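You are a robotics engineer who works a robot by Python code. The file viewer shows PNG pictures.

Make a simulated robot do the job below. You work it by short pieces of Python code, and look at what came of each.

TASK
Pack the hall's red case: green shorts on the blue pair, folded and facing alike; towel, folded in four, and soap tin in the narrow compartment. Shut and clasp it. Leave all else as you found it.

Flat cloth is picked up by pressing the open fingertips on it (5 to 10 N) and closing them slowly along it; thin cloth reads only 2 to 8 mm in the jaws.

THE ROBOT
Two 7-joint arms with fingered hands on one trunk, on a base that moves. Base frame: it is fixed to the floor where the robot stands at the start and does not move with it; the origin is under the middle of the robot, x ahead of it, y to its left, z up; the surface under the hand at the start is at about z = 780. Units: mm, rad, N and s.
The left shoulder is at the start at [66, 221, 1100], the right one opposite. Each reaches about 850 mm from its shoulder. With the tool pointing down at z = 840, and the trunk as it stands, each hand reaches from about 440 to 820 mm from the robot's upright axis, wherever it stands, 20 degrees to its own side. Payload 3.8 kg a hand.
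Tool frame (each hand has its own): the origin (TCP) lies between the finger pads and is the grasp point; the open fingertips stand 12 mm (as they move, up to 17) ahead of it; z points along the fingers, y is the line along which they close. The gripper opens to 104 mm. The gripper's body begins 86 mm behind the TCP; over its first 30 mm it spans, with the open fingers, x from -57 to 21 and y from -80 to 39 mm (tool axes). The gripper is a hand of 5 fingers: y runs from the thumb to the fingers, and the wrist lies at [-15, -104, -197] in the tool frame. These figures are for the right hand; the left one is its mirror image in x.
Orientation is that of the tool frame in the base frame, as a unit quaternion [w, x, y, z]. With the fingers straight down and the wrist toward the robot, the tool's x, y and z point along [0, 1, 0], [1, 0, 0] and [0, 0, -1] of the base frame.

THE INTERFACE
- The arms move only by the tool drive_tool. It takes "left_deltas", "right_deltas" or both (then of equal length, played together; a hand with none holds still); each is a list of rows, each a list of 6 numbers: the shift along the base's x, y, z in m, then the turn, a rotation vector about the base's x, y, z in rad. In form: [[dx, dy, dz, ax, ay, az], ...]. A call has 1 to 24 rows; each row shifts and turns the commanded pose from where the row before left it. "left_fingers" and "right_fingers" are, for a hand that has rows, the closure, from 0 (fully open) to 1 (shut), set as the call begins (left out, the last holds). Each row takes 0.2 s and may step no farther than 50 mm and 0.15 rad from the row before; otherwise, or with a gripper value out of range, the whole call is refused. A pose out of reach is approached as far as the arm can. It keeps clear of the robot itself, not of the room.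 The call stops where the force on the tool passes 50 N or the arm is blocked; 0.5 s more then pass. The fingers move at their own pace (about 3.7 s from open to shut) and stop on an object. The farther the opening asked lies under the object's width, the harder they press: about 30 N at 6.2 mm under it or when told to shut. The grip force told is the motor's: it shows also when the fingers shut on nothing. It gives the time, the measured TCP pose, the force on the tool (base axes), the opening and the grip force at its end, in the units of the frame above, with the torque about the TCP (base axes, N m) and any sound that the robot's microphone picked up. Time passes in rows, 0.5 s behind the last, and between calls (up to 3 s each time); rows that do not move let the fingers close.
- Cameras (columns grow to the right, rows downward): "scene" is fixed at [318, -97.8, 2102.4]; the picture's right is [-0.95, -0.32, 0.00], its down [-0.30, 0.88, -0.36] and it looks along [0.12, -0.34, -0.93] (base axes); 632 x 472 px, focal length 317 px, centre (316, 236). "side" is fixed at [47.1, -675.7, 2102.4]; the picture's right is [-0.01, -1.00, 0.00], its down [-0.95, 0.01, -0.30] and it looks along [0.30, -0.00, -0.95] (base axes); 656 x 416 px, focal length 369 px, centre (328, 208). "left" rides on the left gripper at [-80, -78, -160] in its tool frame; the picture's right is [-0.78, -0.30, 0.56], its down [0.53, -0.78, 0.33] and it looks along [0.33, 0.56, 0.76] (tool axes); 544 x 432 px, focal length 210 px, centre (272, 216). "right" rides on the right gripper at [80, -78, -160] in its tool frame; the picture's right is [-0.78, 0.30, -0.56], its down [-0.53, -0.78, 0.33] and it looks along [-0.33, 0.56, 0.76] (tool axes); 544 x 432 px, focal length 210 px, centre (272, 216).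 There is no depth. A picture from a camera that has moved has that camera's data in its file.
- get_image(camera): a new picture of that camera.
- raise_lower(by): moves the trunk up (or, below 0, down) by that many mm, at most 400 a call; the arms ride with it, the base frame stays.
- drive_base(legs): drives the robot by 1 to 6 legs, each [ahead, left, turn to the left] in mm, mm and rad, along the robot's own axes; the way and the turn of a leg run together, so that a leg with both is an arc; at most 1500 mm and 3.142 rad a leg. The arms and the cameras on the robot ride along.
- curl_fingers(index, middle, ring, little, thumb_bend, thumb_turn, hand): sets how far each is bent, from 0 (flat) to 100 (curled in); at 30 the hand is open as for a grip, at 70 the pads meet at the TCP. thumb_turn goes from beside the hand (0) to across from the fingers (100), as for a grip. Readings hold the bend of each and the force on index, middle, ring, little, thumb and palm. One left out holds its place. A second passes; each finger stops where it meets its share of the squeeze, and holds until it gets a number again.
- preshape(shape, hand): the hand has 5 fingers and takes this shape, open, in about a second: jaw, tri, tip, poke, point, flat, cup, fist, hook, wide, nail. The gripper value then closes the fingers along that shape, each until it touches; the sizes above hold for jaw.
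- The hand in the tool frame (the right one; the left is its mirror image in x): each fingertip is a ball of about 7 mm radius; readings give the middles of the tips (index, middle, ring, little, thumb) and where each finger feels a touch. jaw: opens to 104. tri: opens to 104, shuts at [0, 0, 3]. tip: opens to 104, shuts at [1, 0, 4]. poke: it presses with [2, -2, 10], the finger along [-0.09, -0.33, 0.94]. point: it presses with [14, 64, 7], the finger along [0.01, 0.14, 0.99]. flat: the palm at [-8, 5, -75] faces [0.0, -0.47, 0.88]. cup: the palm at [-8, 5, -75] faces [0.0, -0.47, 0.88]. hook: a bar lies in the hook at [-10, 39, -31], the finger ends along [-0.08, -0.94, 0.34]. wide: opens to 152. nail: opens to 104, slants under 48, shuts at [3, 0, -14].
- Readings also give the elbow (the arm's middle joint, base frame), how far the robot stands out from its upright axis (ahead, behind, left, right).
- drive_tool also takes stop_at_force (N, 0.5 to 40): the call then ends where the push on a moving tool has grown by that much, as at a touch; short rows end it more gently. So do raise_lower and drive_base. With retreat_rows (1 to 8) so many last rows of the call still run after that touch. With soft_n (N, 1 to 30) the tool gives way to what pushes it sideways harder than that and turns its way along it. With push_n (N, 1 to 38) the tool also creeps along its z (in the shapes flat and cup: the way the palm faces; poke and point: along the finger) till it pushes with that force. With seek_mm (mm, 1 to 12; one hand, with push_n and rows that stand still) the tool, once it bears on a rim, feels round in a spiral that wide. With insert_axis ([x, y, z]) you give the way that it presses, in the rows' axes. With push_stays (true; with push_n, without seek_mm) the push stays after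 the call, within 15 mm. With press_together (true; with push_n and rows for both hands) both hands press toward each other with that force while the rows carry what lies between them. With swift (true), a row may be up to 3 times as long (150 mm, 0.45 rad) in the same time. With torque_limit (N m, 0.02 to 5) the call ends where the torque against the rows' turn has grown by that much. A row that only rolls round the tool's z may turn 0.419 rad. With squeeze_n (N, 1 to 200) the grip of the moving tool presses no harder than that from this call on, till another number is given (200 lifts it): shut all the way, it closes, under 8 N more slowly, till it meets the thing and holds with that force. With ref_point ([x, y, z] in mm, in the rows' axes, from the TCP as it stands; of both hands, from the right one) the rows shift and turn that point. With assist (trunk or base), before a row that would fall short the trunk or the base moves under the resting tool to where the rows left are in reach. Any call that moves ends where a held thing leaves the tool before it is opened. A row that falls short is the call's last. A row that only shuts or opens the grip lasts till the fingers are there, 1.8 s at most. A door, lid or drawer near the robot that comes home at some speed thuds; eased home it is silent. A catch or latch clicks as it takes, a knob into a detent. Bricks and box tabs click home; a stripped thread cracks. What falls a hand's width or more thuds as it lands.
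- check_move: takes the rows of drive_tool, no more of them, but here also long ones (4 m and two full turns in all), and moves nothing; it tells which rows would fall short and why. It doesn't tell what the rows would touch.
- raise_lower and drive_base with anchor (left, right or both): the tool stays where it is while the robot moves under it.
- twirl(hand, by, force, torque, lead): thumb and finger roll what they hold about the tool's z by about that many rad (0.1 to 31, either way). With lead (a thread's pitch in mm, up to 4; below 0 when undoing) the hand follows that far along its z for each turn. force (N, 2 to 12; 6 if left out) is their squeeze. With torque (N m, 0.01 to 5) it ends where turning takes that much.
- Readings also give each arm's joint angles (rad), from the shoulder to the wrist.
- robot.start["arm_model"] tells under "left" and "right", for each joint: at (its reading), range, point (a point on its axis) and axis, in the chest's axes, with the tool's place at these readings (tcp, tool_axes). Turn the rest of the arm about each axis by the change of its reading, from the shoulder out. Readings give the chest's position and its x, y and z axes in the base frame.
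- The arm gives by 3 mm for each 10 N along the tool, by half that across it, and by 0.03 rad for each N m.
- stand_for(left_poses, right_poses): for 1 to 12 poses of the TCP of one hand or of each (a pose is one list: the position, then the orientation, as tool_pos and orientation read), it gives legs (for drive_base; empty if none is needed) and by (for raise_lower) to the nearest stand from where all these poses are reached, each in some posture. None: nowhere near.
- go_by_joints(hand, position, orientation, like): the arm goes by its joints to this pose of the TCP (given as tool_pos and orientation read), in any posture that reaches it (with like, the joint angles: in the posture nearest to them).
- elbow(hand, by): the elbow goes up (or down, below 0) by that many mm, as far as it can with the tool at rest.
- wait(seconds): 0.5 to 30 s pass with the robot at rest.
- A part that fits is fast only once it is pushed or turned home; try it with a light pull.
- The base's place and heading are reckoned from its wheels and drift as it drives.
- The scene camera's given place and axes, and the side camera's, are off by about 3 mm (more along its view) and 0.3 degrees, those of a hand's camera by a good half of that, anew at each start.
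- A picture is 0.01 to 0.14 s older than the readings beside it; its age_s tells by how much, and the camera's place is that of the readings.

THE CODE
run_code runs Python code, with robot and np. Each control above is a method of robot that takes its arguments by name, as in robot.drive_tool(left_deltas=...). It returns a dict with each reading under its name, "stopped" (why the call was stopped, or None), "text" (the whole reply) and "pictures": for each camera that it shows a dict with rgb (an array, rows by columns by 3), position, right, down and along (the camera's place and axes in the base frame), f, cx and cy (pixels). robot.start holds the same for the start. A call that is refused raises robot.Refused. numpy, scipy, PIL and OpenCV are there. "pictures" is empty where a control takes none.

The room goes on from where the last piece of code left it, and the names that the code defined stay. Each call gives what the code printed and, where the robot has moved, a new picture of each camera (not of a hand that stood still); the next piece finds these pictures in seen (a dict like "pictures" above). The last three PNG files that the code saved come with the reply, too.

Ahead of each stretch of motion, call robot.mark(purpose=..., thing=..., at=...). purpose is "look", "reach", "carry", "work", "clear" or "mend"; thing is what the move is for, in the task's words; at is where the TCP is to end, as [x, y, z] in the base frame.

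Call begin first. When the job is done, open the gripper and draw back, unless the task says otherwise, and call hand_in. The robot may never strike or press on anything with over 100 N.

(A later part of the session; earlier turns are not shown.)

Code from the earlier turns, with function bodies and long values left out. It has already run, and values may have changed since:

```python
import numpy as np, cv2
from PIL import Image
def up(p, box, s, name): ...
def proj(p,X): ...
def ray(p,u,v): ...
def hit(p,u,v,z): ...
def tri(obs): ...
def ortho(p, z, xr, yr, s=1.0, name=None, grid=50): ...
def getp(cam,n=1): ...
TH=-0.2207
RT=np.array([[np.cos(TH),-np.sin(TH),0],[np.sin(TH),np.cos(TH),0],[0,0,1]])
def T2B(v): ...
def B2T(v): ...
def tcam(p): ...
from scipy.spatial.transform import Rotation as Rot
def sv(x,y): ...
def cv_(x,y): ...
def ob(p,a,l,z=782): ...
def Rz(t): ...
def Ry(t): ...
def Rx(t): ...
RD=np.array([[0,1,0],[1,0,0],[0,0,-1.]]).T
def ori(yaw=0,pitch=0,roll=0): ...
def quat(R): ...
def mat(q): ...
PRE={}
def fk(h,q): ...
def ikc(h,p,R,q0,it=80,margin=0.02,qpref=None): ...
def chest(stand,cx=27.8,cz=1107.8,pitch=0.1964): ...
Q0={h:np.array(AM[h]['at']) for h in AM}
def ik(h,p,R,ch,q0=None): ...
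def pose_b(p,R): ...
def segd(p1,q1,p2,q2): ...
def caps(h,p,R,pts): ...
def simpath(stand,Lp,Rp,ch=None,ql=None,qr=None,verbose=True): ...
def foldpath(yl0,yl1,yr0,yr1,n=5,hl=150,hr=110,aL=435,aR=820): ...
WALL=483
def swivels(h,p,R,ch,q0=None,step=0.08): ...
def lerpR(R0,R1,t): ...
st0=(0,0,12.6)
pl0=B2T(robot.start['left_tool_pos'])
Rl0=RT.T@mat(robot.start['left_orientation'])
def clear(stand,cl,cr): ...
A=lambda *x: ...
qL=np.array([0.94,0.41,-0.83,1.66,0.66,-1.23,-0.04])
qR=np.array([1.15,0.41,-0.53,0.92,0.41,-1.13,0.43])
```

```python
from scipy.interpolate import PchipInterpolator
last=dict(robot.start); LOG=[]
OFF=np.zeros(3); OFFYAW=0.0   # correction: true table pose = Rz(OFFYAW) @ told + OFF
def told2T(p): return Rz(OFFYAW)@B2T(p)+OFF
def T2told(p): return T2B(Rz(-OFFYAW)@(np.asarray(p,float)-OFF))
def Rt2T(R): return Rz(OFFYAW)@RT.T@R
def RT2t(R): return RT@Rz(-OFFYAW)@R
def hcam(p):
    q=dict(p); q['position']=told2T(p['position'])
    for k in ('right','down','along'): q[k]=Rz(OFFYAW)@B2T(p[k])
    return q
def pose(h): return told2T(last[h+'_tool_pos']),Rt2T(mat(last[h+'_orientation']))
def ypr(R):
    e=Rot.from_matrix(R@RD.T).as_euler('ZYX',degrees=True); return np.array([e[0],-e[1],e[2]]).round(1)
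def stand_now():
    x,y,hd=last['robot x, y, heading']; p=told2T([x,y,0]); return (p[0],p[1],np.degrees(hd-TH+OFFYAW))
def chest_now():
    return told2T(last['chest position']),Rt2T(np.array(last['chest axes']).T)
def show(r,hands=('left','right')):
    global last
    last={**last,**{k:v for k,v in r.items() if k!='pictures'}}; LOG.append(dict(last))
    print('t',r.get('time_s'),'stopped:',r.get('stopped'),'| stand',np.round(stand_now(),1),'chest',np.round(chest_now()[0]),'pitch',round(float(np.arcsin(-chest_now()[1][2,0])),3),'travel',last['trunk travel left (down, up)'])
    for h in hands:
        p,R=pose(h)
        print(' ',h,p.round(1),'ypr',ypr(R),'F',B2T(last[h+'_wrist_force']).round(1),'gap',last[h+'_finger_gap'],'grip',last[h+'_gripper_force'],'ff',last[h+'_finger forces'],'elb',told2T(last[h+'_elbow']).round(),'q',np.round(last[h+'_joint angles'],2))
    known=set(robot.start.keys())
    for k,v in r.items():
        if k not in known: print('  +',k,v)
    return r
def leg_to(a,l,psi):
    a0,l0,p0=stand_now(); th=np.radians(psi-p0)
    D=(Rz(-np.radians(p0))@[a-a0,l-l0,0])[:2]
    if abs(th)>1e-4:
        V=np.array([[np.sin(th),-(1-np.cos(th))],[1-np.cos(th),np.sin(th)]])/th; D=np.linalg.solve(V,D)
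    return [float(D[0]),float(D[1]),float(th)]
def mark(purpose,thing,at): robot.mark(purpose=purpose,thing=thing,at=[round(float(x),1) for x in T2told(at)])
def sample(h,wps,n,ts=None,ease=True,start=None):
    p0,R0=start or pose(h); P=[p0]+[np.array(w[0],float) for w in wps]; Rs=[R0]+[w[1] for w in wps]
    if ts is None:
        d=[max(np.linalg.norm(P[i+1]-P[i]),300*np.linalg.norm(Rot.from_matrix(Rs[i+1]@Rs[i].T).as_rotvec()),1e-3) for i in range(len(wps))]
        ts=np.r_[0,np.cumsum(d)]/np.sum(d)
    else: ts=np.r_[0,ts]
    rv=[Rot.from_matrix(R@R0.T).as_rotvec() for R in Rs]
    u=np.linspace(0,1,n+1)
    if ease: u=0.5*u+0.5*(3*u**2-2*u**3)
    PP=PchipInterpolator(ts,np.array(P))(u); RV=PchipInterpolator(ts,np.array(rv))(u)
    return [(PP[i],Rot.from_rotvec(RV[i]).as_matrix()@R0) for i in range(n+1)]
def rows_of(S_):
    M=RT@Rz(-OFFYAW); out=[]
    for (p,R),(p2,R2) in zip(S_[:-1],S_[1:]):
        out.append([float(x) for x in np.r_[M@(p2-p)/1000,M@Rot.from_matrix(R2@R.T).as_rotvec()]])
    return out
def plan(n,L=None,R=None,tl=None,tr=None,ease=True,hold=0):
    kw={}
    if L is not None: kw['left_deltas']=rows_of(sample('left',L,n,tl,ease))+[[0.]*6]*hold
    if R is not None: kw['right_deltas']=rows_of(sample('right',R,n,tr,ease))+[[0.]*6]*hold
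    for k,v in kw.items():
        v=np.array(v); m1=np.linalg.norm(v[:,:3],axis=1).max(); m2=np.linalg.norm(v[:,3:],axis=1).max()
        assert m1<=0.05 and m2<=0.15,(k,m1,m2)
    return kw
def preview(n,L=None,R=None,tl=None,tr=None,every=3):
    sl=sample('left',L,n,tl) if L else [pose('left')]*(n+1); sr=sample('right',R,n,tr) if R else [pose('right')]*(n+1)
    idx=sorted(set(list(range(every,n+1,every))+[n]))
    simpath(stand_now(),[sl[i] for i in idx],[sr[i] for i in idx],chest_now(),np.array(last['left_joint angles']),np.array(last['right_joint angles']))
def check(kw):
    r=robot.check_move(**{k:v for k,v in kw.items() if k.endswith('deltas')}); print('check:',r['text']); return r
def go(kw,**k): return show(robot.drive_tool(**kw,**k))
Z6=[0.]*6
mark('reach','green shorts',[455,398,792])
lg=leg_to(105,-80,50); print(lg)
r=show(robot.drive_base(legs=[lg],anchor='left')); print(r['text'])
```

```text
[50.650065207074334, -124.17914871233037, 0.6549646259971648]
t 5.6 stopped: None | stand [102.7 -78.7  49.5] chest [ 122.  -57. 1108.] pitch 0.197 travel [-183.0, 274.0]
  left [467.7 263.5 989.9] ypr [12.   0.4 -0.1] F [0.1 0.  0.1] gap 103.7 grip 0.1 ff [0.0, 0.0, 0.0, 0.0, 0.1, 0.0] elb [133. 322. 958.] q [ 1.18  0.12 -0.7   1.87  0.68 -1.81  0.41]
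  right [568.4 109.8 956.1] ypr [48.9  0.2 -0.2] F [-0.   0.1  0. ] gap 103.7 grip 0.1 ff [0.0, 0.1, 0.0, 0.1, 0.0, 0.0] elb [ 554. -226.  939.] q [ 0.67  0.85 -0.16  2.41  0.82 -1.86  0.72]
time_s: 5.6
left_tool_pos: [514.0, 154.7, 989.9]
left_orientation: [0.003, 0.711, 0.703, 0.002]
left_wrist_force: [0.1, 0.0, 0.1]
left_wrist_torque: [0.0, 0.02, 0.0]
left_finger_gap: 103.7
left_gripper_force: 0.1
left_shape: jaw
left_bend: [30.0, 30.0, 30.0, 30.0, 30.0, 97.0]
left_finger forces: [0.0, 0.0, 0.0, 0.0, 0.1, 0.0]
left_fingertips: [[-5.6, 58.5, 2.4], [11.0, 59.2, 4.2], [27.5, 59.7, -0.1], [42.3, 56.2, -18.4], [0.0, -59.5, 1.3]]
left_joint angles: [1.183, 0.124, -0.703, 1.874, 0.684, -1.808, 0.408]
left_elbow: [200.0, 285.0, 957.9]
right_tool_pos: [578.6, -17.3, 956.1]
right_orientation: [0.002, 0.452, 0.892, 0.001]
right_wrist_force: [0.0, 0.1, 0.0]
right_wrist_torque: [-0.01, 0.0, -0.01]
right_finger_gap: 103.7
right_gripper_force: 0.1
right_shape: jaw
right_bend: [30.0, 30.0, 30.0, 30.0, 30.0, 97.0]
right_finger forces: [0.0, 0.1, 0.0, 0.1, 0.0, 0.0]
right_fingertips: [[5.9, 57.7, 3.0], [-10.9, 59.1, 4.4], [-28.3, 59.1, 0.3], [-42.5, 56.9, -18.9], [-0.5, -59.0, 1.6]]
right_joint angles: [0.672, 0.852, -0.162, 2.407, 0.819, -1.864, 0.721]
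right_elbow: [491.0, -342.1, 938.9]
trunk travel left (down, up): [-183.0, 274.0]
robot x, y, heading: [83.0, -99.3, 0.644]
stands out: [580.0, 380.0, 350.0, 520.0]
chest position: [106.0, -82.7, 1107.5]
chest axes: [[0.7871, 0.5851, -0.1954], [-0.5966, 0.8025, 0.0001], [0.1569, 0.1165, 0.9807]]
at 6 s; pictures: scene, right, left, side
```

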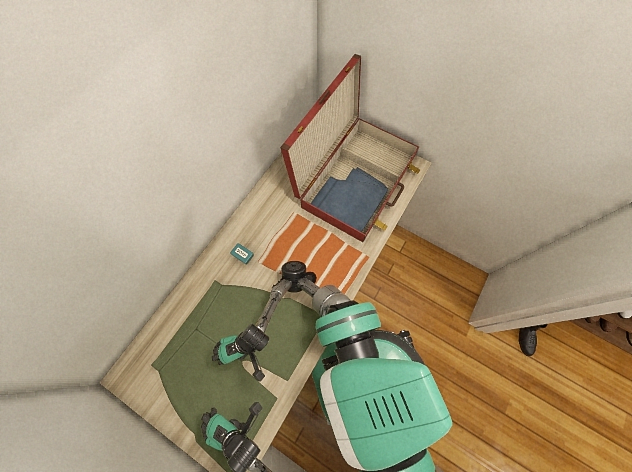

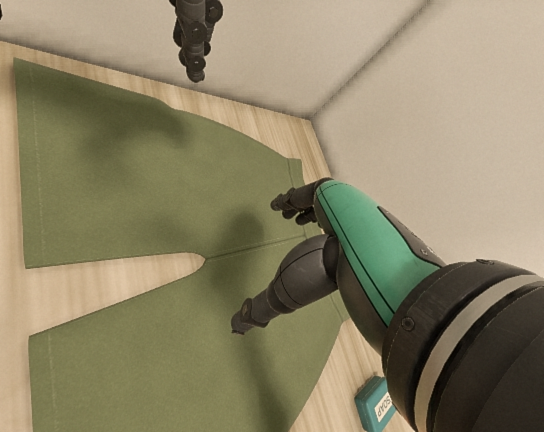

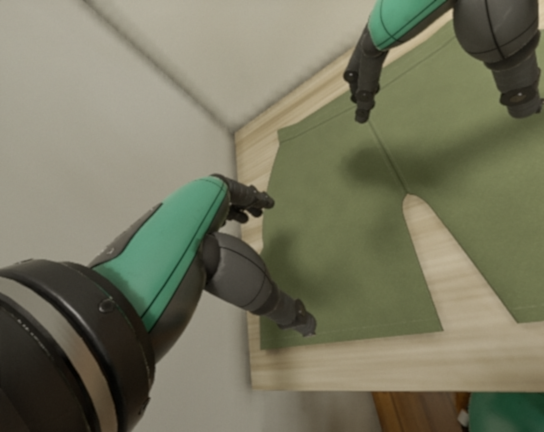

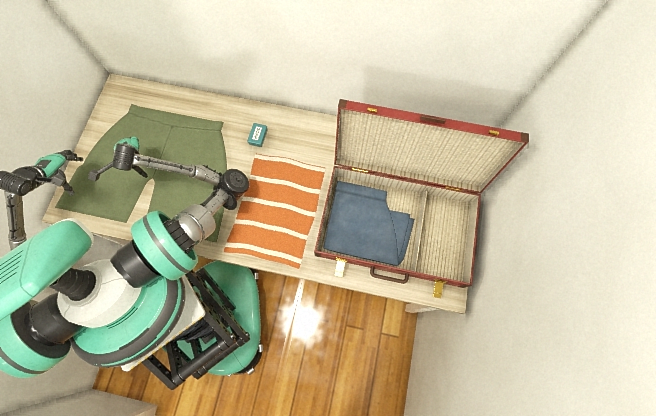

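```python
ortho(hcam(seen['left']),782,(300,1000),(-250,500),1.2,'a.png',50)
ortho(hcam(seen['right']),782,(300,1000),(-250,500),1.2,'b.png',50)
Lw=[(A(457,385,870),ori(4,0,8)),(A(455,398,812),ori(3,0,10))]
Rw=[(A(790,275,875),ori(30,0,4)),(A(812,293,825),ori(25,0,5))]
preview(12,Lw,Rw); kw=plan(12,Lw,Rw); check(kw)
```

```text
[464. 309. 963.] [639. 161. 950.] err 0 0 elb [108. 333. 950.] [ 565. -188.  948.] {'arms': (95, 'cam', 'cam'), 'wallL': (78, 'elbow'), 'wallR': (848, 'elbow'), 'table': (96, 'elbow'), 'torso': (200, 'elbow')} 
     [ 1.14  0.21 -0.68  1.83  0.71 -1.71  0.25] [ 0.85  0.79 -0.31  2.09  0.73 -1.76  0.64]
[460. 360. 915.] [722. 223. 923.] err 0 0 elb [ 78. 339. 936.] [ 568. -133.  957.] {'arms': (166, 'hand', 'cam'), 'wallL': (71, 'hand'), 'wallR': (886, 'upper'), 'table': (84, 'elbow'), 'torso': (207, 'elbow')} 
     [ 1.07  0.31 -0.68  1.76  0.72 -1.56  0.07] [ 1.02  0.65 -0.44  1.66  0.59 -1.59  0.58]
[456. 389. 859.] [784. 270. 881.] err 0 0 elb [ 55. 336. 920.] [561. -82. 969.] {'arms': (208, 'fing', 'cam'), 'wallL': (45, 'hand'), 'wallR': (886, 'upper'), 'table': (68, 'elbow'), 'torso': (205, 'elbow')} 
     [ 0.99  0.36 -0.71  1.71  0.69 -1.41 -0.04] [ 1.15  0.5  -0.51  1.25  0.46 -1.4   0.59]
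[455. 398. 812.] [812. 293. 825.] err 0 0 elb [ 42. 329. 907.] [549. -51. 972.] {'arms': (222, 'fing', 'cam'), 'wallL': (38, 'hand'), 'wallR': (886, 'upper'), 'table': (55, 'elbow'), 'torso': (200, 'elbow')} 
     [ 0.92  0.39 -0.74  1.67  0.65 -1.3  -0.09] [ 1.19  0.4  -0.54  0.96  0.37 -1.21  0.65]
check: every row is in reach
left fingertips at the last pose, as now bent (base frame): [[587.0, 274.0, 808.0], [591.0, 290.0, 810.0], [595.0, 306.0, 817.0], [594.0, 317.0, 839.0], [473.0, 299.0, 811.0]]
right fingertips at the last pose, as now bent (base frame): [[912.0, 126.0, 823.0], [916.0, 110.0, 821.0], [920.0, 93.0, 823.0], [921.0, 76.0, 841.0], [798.0, 95.0, 823.0]]
at 6 s; pictures: scene, side, a.png, b.png
```

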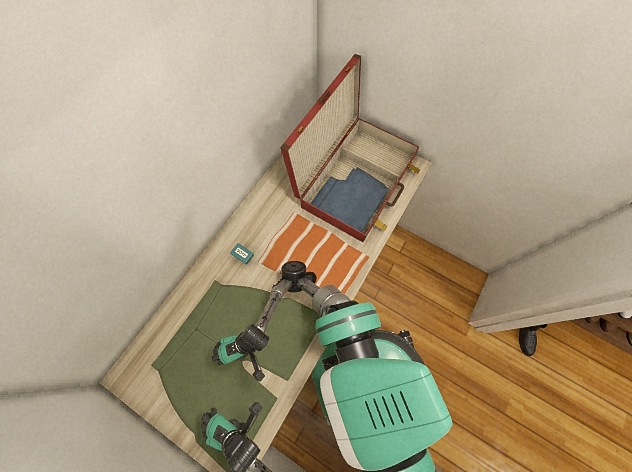

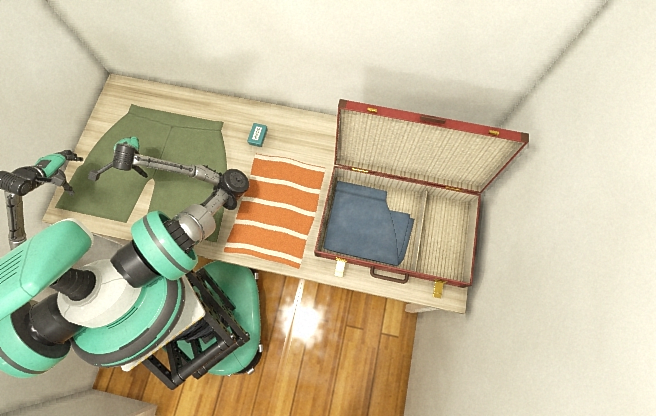

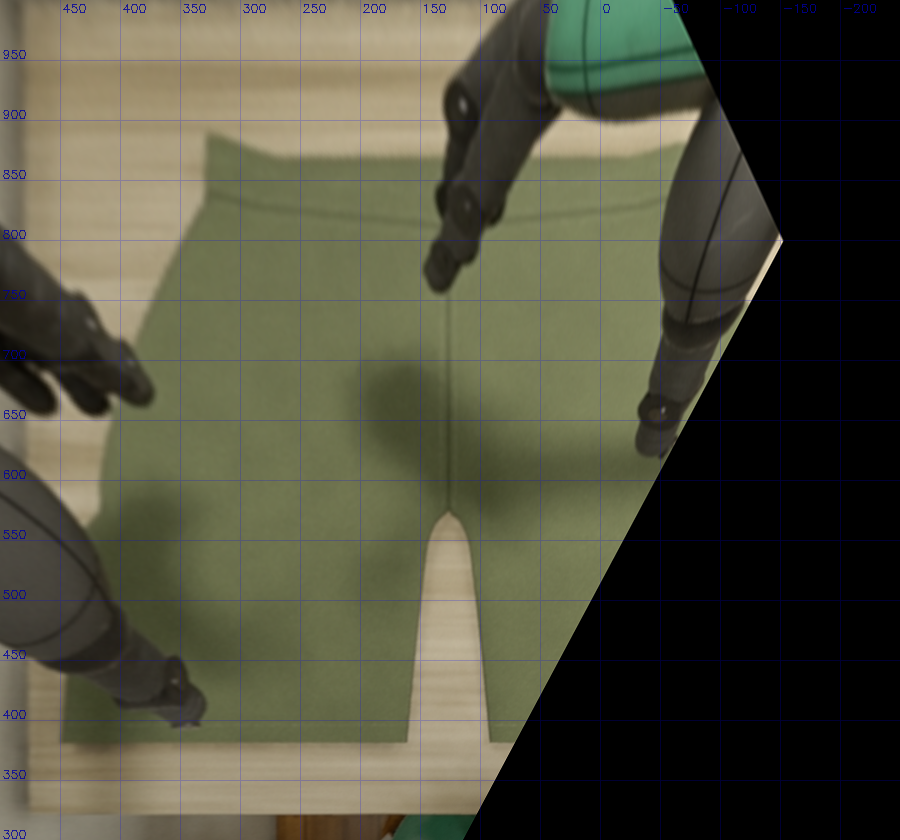

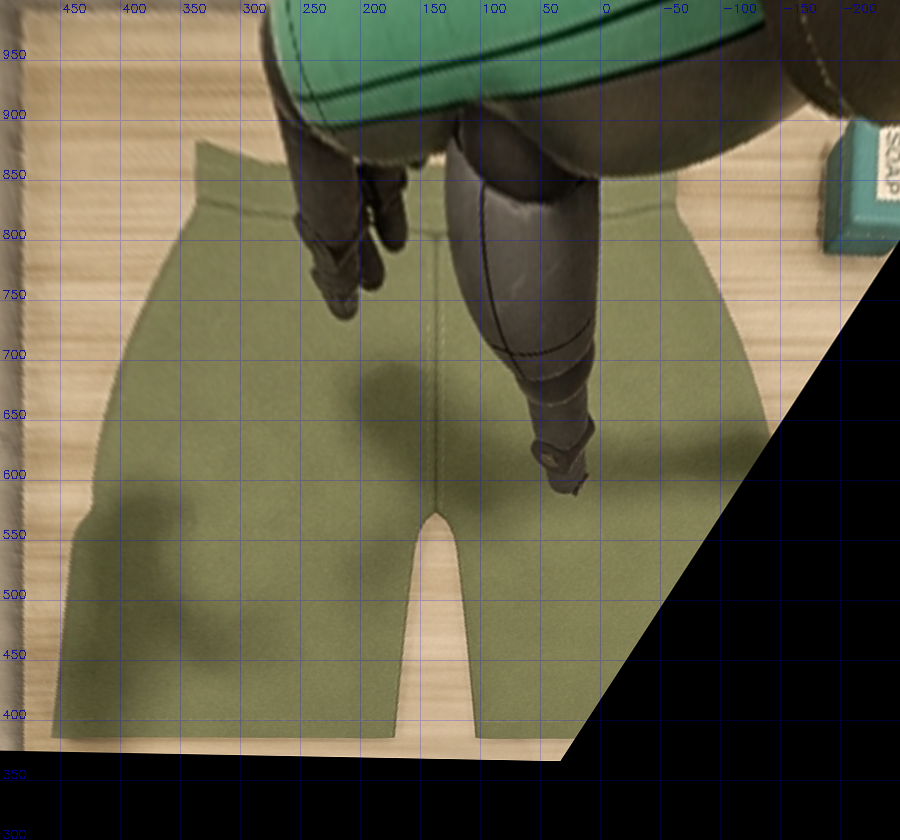

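```python
OFF=A(3,-7,0)
Lw=[(A(457,385,870),ori(4,0,8)),(A(452,398,808),ori(3,0,10))]
Rw=[(A(790,275,875),ori(30,0,4)),(A(814,294,818),ori(25,0,4))]
mark('reach','green shorts',Lw[-1][0])
r=go(plan(12,Lw,Rw),left_fingers=0.3,right_fingers=0.38)
print(last['left_fingertips'],last['right_fingertips'])
```

```text
t 8.5 stopped: None | stand [105.6 -85.6  49.5] chest [ 124.  -65. 1108.] pitch 0.196 travel [-183.0, 274.0]
  left [452.1 397.8 808. ] ypr [3.2 0.2 9.9] F [0.  0.  0.3] gap 74.5 grip 0.0 ff [0.0, 0.0, 0.0, 0.1, 0.0, 0.0] elb [ 33. 334. 918.] q [ 0.96  0.45 -0.8   1.67  0.71 -1.25 -0.05]
  right [813.6 293.7 818.2] ypr [25.1  0.2  4.1] F [-0.2 -0.4  0.1] gap 66.3 grip 0.1 ff [0.0, 0.0, 0.0, 0.0, 0.1, 0.1] elb [549. -49. 975.] q [ 1.21  0.36 -0.56  0.91  0.35 -1.19  0.65]
  + left joints allow a turn about the tool's z of [1.745, -2.269]
  + right joints allow a turn about the tool's z of [0.698, -0.873]
[[-5.7, 44.7, 4.2], [11.2, 43.2, 4.5], [27.2, 43.6, 0.5], [42.7, 46.3, -13.8], [-0.8, -44.4, 3.2]] [[6.1, 39.2, 4.6], [-10.9, 39.5, 3.7], [-27.1, 40.2, -0.2], [-42.9, 41.7, -12.2], [-0.4, -40.2, 3.5]]
at 9 s; pictures: scene, right, left, side
```

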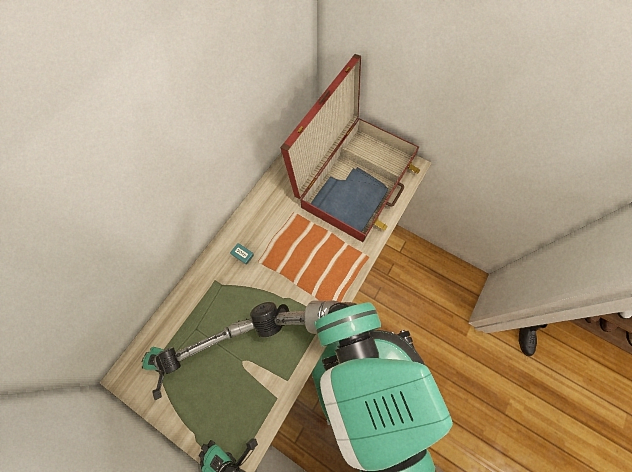

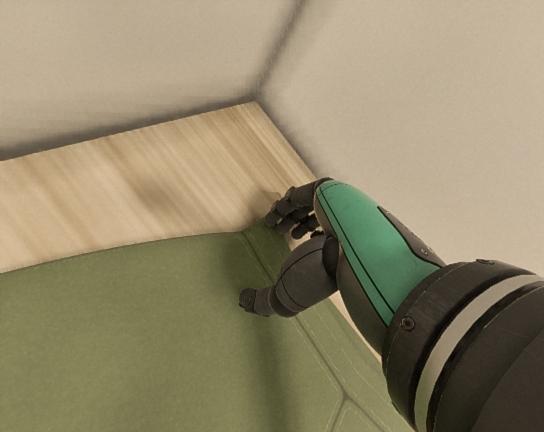

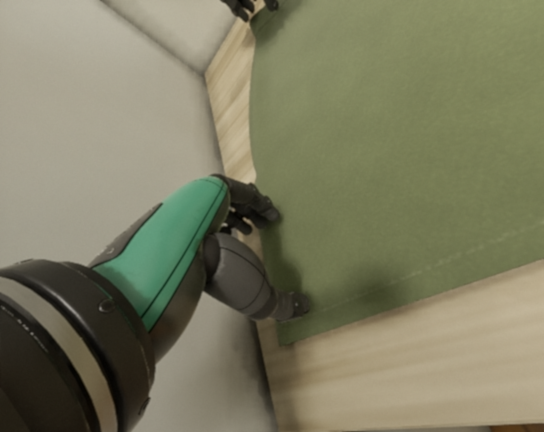

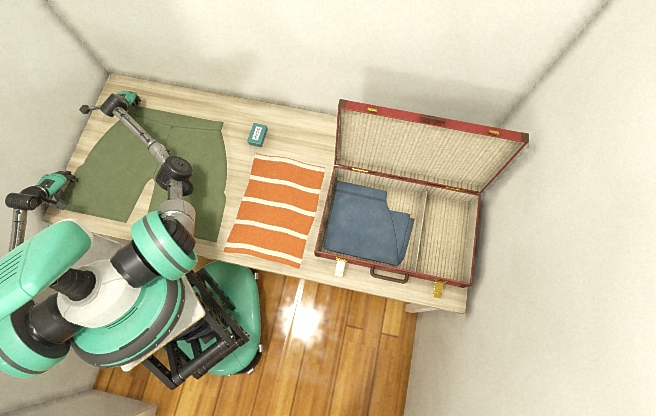

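```python
mark('reach','green shorts',[452,398,792])
def dT(a=0,l=0,z=0): return [float(x) for x in np.r_[RT@Rz(-OFFYAW)@A(a,l,z)/1000,0,0,0]]
r=go(dict(left_deltas=[dT(0,0,-3)]*2+[Z6]*7,right_deltas=[dT(-3,0,-8)]*2+[Z6]*7),push_n=7)
print(r['text'][:400])
```

```text
t 10.9 stopped: None | stand [105.6 -85.6  49.5] chest [ 123.  -65. 1108.] pitch 0.195 travel [-183.0, 274.0]
  left [452.  398.7 797.1] ypr [ 3.1  1.  10. ] F [ 0.7 -0.6  6.8] gap 74.3 grip 0.0 ff [0.0, 0.1, 0.0, 0.0, 0.0, 0.1] elb [ 30. 331. 914.] q [ 0.94  0.45 -0.8   1.66  0.7  -1.2  -0.06]
  right [808.2 295.2 796.4] ypr [24.9  0.8  4. ] F [1.8 1.3 7.6] gap 43.7 grip 0.9 ff [0.0, 0.1, 0.1, 0.0, 0.1, 0.1] elb [543. -49. 965.] q [ 1.18  0.35 -0.56  0.9   0.32 -1.14  0.68]
  + left_mean force [0.14, -0.51, 5.9]
  + right_mean force [1.5, 0.14, 5.93]
  + left joints allow a turn about the tool's z of [1.745, -2.269]
  + right joints allow a turn about the tool's z of [0.524, -0.873]
time_s: 10.9
left_tool_pos: [526.9, 297.6, 797.1]
left_orientation: [-0.05, 0.76, 0.644, 0.072]
left_wrist_force: [0.6, -0.7, 6.8]
left_mean force: [0.14, -0.51, 5.9]
left_wrist_torque: [-0.05, -0.16, 0.01]
left_finger_gap: 74.3
left_gripper_force: 0.0
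left_shape: jaw
left_bend: [42.0, 42.0, 42.0, 42.0, 41.0, 99.0]
left_finger forces: [0.0, 0.1, 0.0, 0.0, 0.0, 0.1]
left_fingertips: [[-5.7, 44.7, 4
at 11 s; pictures: scene, right, left, side
```

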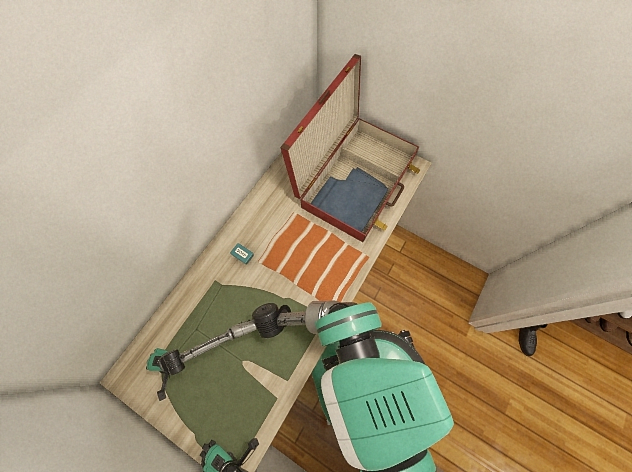

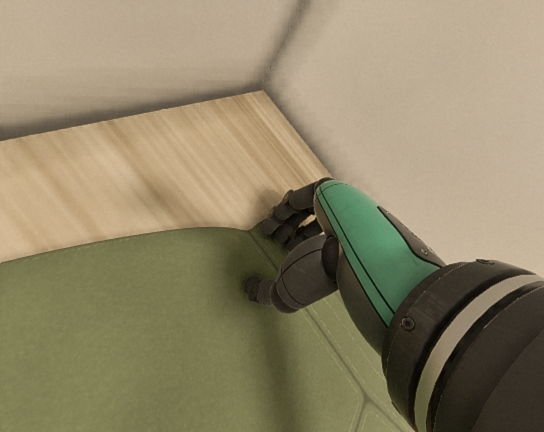

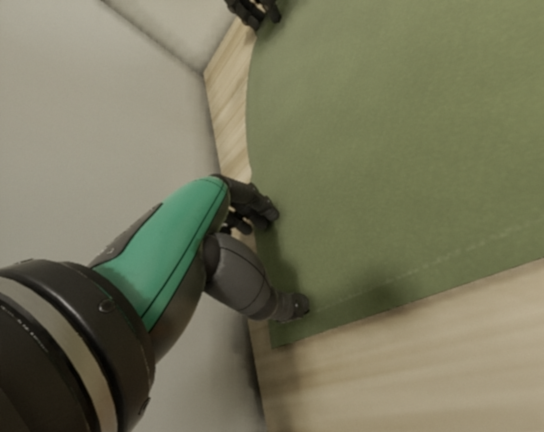

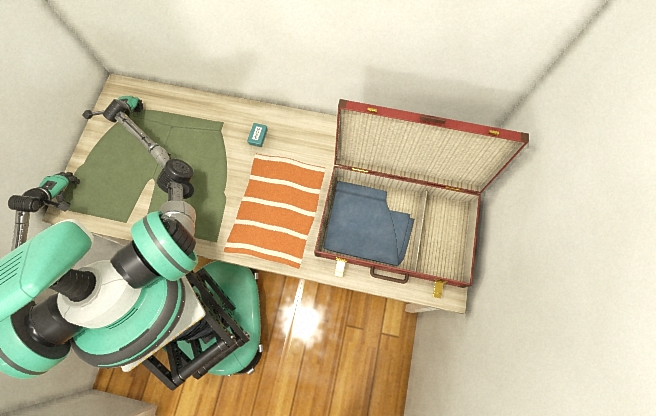

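```python
print(last['right_fingertips'],last['right_bend'])
r=go(dict(left_deltas=[Z6]*12,right_deltas=[Z6]*12),push_n=7,left_fingers=1,right_fingers=1)
print(last['left_fingertips'],last['right_fingertips'])
up(r['pictures']['left'],(170,130,370,370),4,'a.png'); up(r['pictures']['right'],(170,130,370,370),4,'b.png')
```

```text
[[6.0, 28.5, 2.6], [-11.0, 28.5, 3.0], [-26.4, 24.8, -0.2], [-42.1, 24.9, -12.1], [-0.3, -29.1, 3.0]] [54.0, 53.0, 57.0, 58.0, 54.0, 100.0]
t 14.2 stopped: stopped in row 1 (right hand): the held thing left the tool; the commanded pose is now the measured one | stand [105.6 -85.6  49.5] chest [ 124.  -65. 1108.] pitch 0.196 travel [-183.0, 274.0]
  left [453.7 398.5 798.2] ypr [3.1 1.  9.9] F [ 0.4 -0.7  2.1] gap 12.2 grip 0.1 ff [0.0, 0.1, 0.1, 0.0, 0.0, 0.1] elb [ 31. 331. 914.] q [ 0.94  0.45 -0.8   1.66  0.7  -1.21 -0.06]
  right [807.1 295.6 795.2] ypr [24.9  0.4  3.9] F [-0.2  0.6  2.2] gap 0.0 grip 30.0 ff [0.1, 0.0, 0.1, 0.0, 0.0, 0.1] elb [542. -49. 965.] q [ 1.18  0.35 -0.56  0.91  0.32 -1.15  0.68]
  + left joints allow a turn about the tool's z of [1.745, -2.269]
  + right joints allow a turn about the tool's z of [0.698, -0.873]
  + stopped in row 1 (right hand) the held thing left the tool; the commanded pose is now the measured one
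[[-5.7, 30.0, 3.8], [11.7, 3.9, 4.6], [26.8, 0.0, 0.5], [43.2, 1.4, -12.9], [0.5, -15.4, 3.9]] [[5.8, -2.5, -0.4], [-11.6, -0.2, 0.4], [-27.6, 0.4, -0.4], [-43.1, 3.1, -12.1], [-0.1, 18.4, -8.9]]
Traceback (most recent call last):
  File "code15", line 5, in <module>
    up(r['pictures']['left'],(170,130,370,370),4,'a.png'); up(r['pictures']['right'],(170,130,370,370),4,'b.png')
       ~~~~~~~~~~~~~^^^^^^^^
KeyError: 'left'
at 14 s; pictures: scene, right, left, side
```

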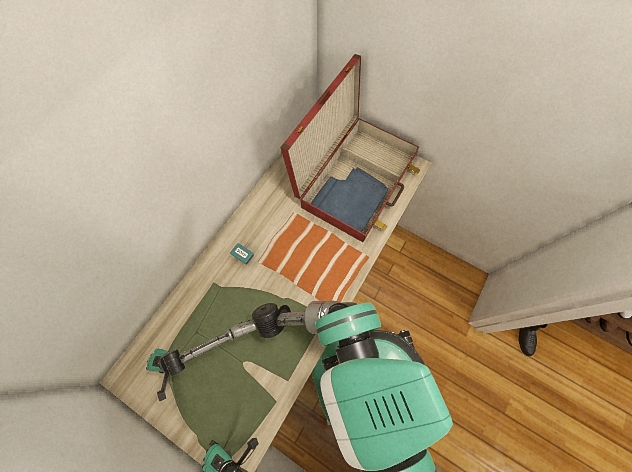

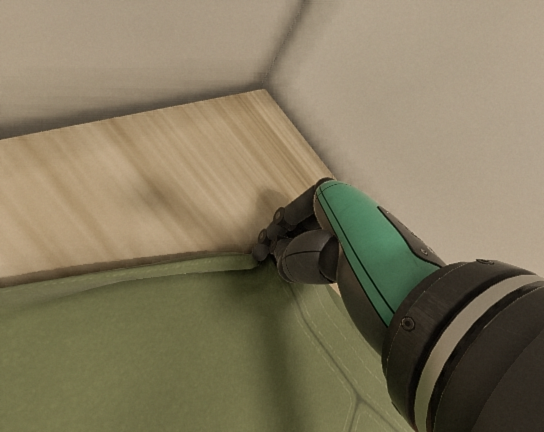

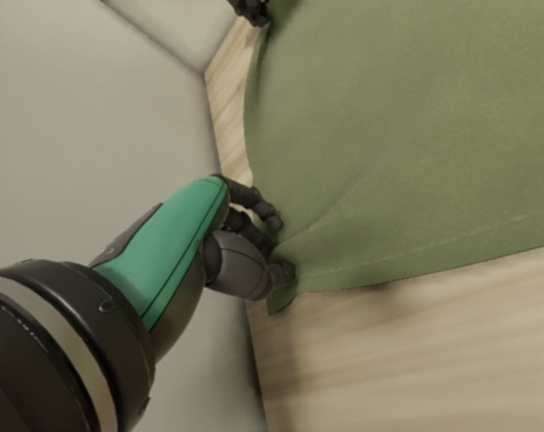

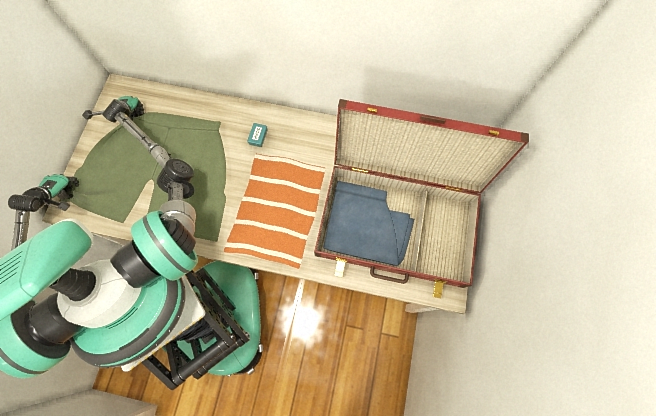

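```python
L1=getp('left',2); R1=getp('right',2)
up(L1,(190,150,350,340),5,'a.png'); up(R1,(190,160,370,340),5,'b.png')
print(r['text'])
ortho(tcam(getp('side',3)),782,(300,1000),(-250,500),1.3,'c.png',50)
```

```text
time_s: 14.2
left_tool_pos: [528.5, 297.0, 798.2]
left_orientation: [-0.049, 0.76, 0.644, 0.072]
left_wrist_force: [0.2, -0.8, 2.1]
left_wrist_torque: [-0.01, -0.06, -0.01]
left_finger_gap: 12.2
left_gripper_force: 0.1
left_shape: jaw
left_bend: [52.0, 71.0, 72.0, 72.0, 67.0, 100.0]
left_finger forces: [0.0, 0.1, 0.1, 0.0, 0.0, 0.1]
left_fingertips: [[-5.7, 30.0, 3.8], [11.7, 3.9, 4.6], [26.8, 0.0, 0.5], [43.2, 1.4, -12.9], [0.5, -15.4, 3.9]]
left_joint angles: [0.941, 0.45, -0.801, 1.66, 0.696, -1.208, -0.061]
left_elbow: [100.9, 324.0, 914.2]
right_tool_pos: [850.8, 119.2, 795.2]
right_orientation: [-0.024, 0.627, 0.778, 0.024]
right_wrist_force: [-0.1, 0.6, 2.2]
right_wrist_torque: [-0.01, 0.02, 0.01]
right_finger_gap: 0.0
right_gripper_force: 30.0
right_shape: jaw
right_bend: [73.0, 73.0, 72.0, 71.0, 85.0, 100.0]
right_finger forces: [0.1, 0.0, 0.1, 0.0, 0.0, 0.1]
right_fingertips: [[5.8, -2.5, -0.4], [-11.6, -0.2, 0.4], [-27.6, 0.4, -0.4], [-43.1, 3.1, -12.1], [-0.1, 18.4, -8.9]]
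right_joint angles: [1.175, 0.353, -0.562, 0.906, 0.321, -1.154, 0.677]
right_elbow: [517.2, -159.0, 965.0]
left joints allow a turn about the tool's z of: [1.745, -2.269]
right joints allow a turn about the tool's z of: [0.698, -0.873]
trunk travel left (down, up): [-183.0, 274.0]
robot x, y, heading: [82.9, -99.2, 0.644]
stands out: [780.0, 380.0, 410.0, 380.0]
chest position: [105.6, -82.9, 1107.5]
chest axes: [[0.7872, 0.585, -0.1951], [-0.5965, 0.8026, 0.0], [0.1566, 0.1164, 0.9808]]
stopped in row 1 (right hand): the held thing left the tool; the commanded pose is now the measured one
at 15 s; pictures: a.png, b.png, c.png
```

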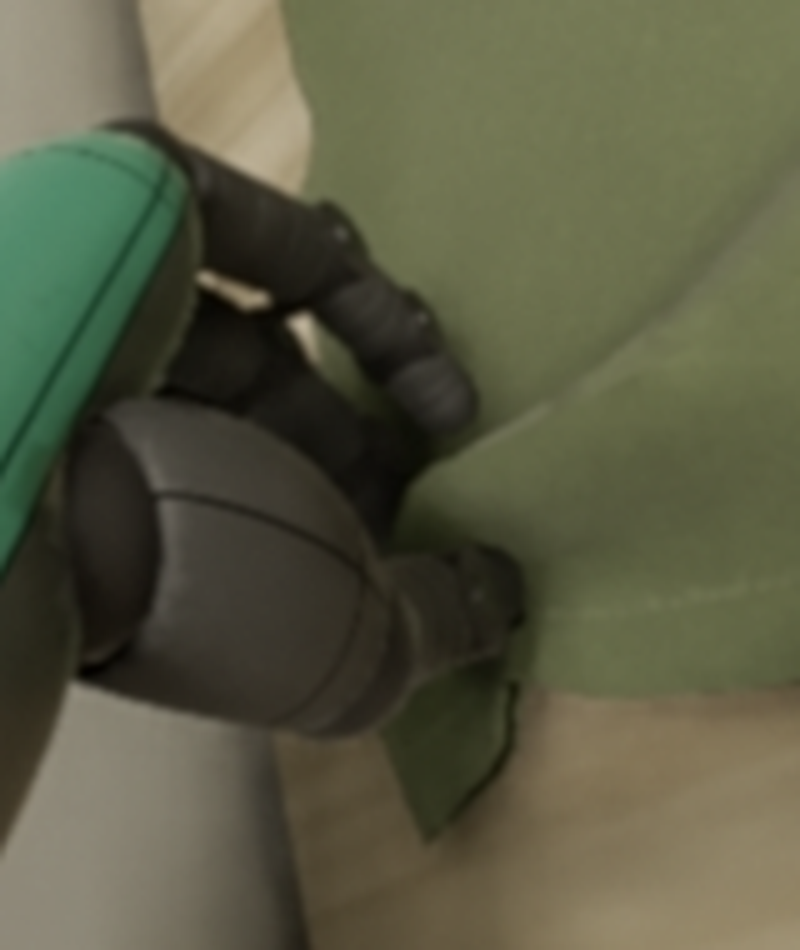

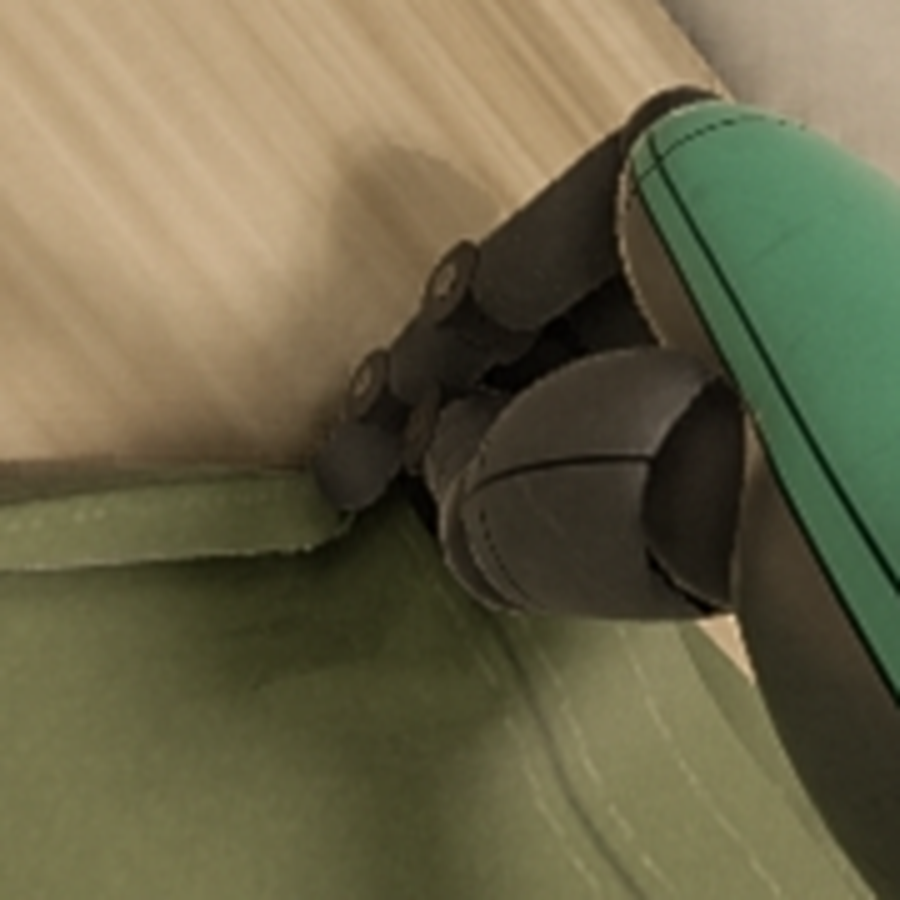

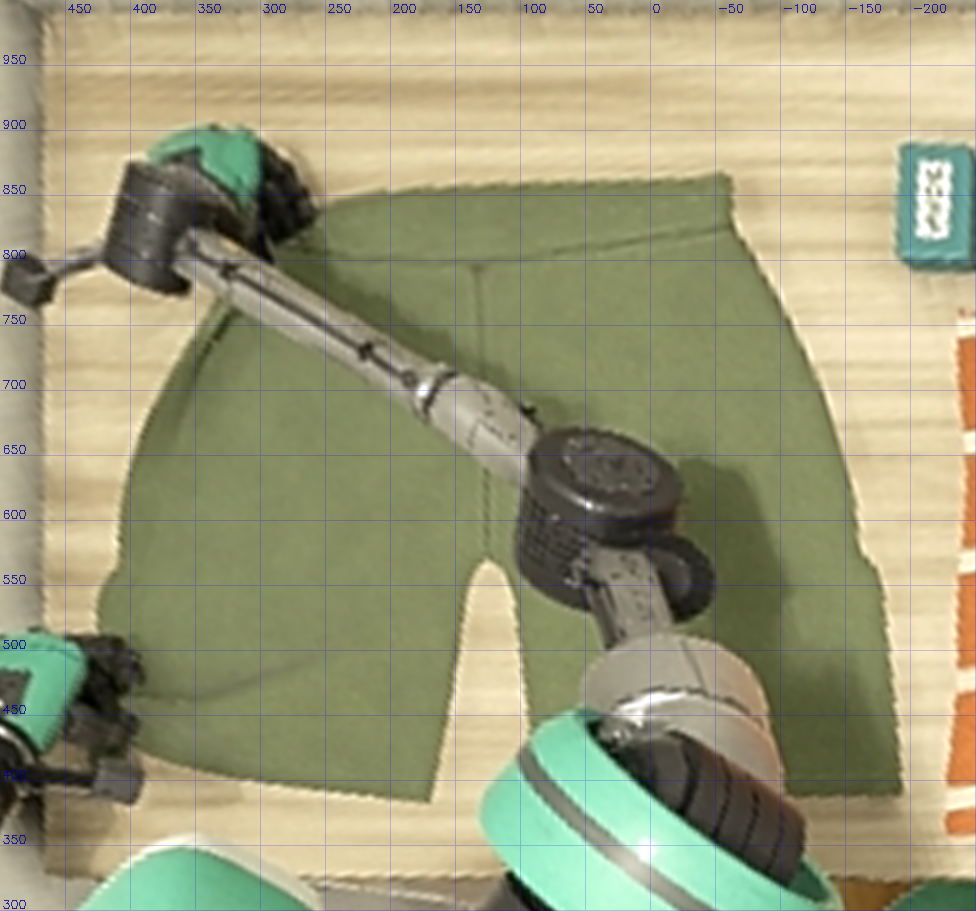

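```python
r=go(dict(left_deltas=[Z6]*6),push_n=5,left_fingers=1)
print(last['left_fingertips'],last['left_bend'],last['right_fingertips'])
up(getp('left',2),(190,150,350,340),5,'a.png')
```

```text
t 16.5 stopped: None | stand [105.6 -85.6  49.5] chest [ 124.  -65. 1108.] pitch 0.196 travel [-183.0, 274.0]
  left [453.9 399.7 798.5] ypr [ 3.1  1.  10.1] F [1.  0.1 3.9] gap 0.0 grip 30.1 ff [0.0, 0.0, 0.1, 0.0, 0.0, 0.0] elb [ 31. 331. 914.] q [ 0.94  0.45 -0.8   1.66  0.7  -1.21 -0.06]
  right [807.4 295.  794.9] ypr [25.   0.3  3.9] F [0.2 0.9 2.8] gap 0.0 grip 29.7 ff [0.0, 0.1, 0.0, 0.0, 0.0, 0.1] elb [542. -49. 965.] q [ 1.18  0.35 -0.56  0.9   0.32 -1.15  0.68]
  + left_mean force [1.12, -0.75, 4.38]
  + right_mean force [0.41, 1.05, 2.69]
  + left joints allow a turn about the tool's z of [1.745, -2.269]
[[-10.3, 7.3, 2.7], [11.6, 2.5, 5.3], [26.8, 0.0, 0.5], [42.8, 2.5, -13.1], [-1.6, -4.8, 2.3]] [70.0, 70.0, 72.0, 72.0, 70.0, 100.0] [[6.0, -1.8, 0.1], [-11.9, -0.6, 1.3], [-27.8, -0.1, -0.3], [-43.3, 1.7, -11.1], [-2.3, 17.9, -9.2]]
at 17 s; pictures: scene, left, side, a.png
```

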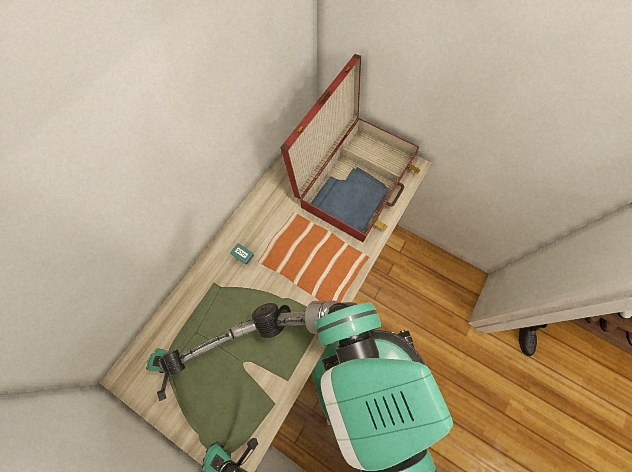

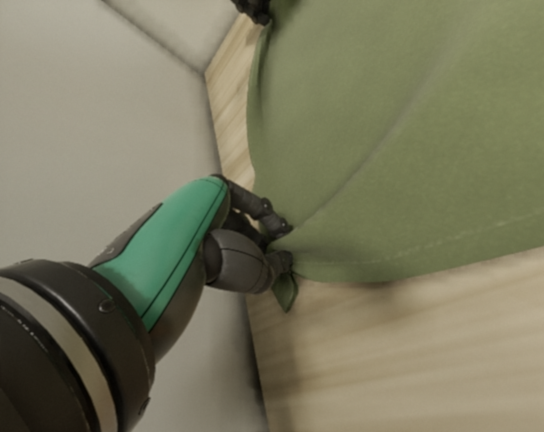

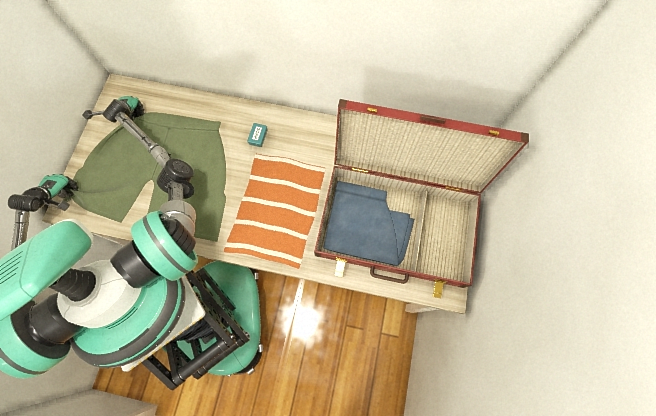

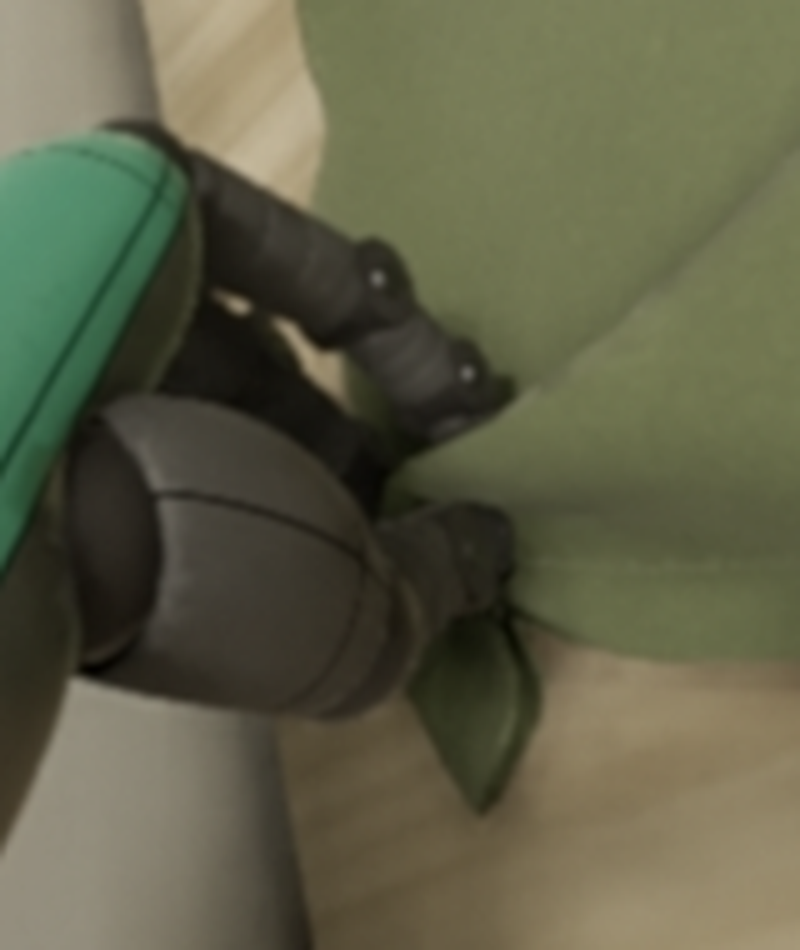

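```python
Lw=[(A(458,385,845),ori(3,0,10)),(A(464,318,925),ori(0,0,10))]
Rw=[(A(808,286,828),ori(25,0,7)),(A(808,246,872),ori(25,0,15))]
mark('work','green shorts',Lw[-1][0])
r=go(plan(10,Lw,Rw,tl=[.4,1],tr=[.4,1]))
ortho(tcam(getp('side',2)),782,(300,1000),(-250,500),1.3,'c.png',50)
```

```text
t 19.9 stopped: None | stand [105.6 -85.6  49.5] chest [ 124.  -65. 1108.] pitch 0.197 travel [-183.0, 274.0]
  left [464.4 317.7 922.8] ypr [ 0.1 -0.6  9.9] F [ 0.3 -0.1 -0.6] gap 0.0 grip 29.8 ff [0.0, 0.1, 0.1, 0.0, 0.0, 0.0] elb [ 84. 339. 949.] q [ 1.13  0.32 -0.79  1.84  0.75 -1.57  0.1 ]
  right [809.1 246.3 871.6] ypr [25.1  0.1 14.9] F [0.1 0.1 0.1] gap 0.0 grip 2.9 ff [0.0, 0.1, 0.1, 0.0, 0.0, 0.1] elb [ 561. -111.  952.] q [ 1.05  0.54 -0.36  1.27  0.52 -1.3   0.65]
  + left joints allow a turn about the tool's z of [2.443, -1.047]
  + right joints allow a turn about the tool's z of [1.222, -1.222]
at 20 s; pictures: scene, right, left, side, c.png
```

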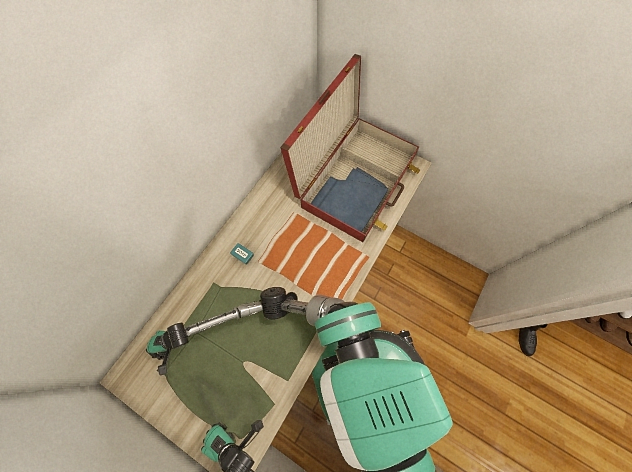

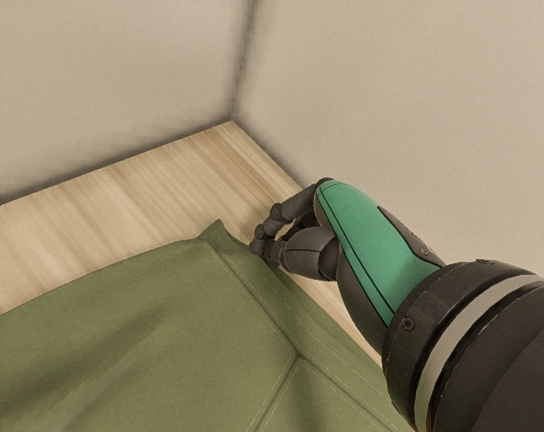

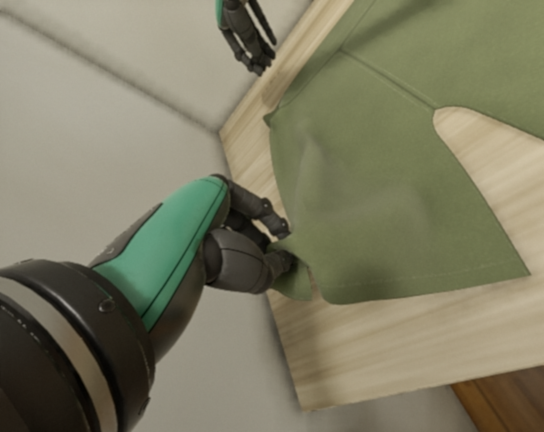

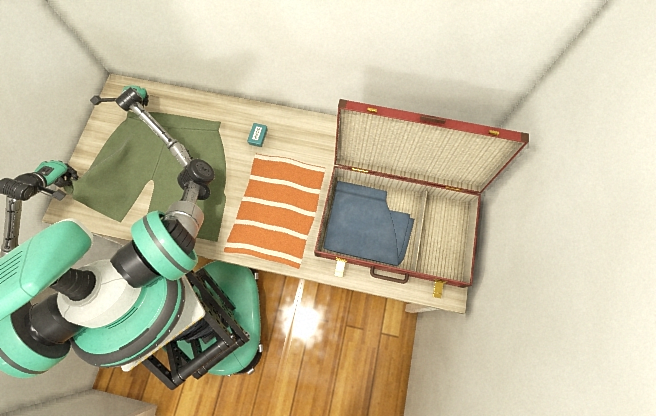

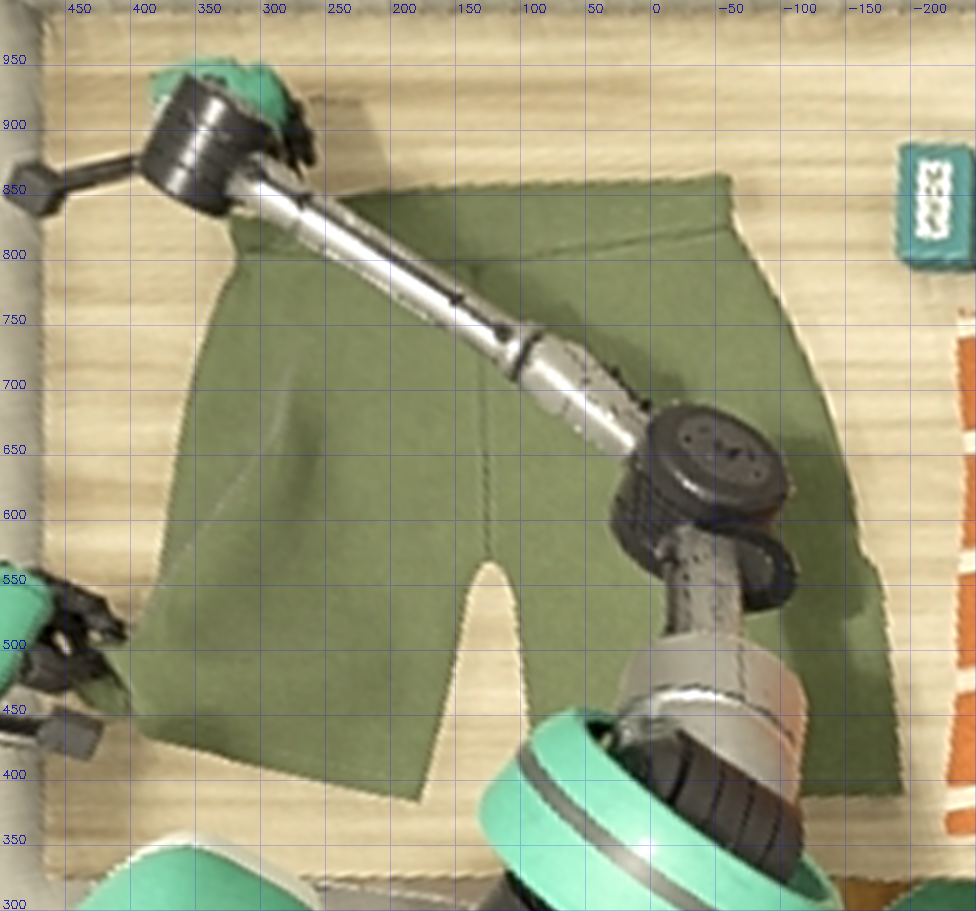

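```python
R1=getp('right',2); L1=getp('left',2); S1=getp('side',3); C1=getp('scene',3)
a=ortho(hcam(R1),788,(600,920),(60,420),2,None,20); b=ortho(tcam(C1),788,(600,920),(60,420),2,None,20)
Image.fromarray(np.hstack([a,b])).save('a.png')
up(R1,(120,170,330,380),5,'b.png'); up(L1,(230,0,400,170),6,'c.png')
print(last['right_fingertips'],last['right_bend'])
```

```text
[[10.0, 2.3, 0.9], [-12.3, 0.3, 1.0], [-27.8, 4.5, 0.5], [-43.7, 4.4, -13.0], [-0.3, 8.7, 0.2]] [72.0, 72.0, 71.0, 71.0, 70.0, 100.0]
at 22 s; pictures: a.png, b.png, c.png
```

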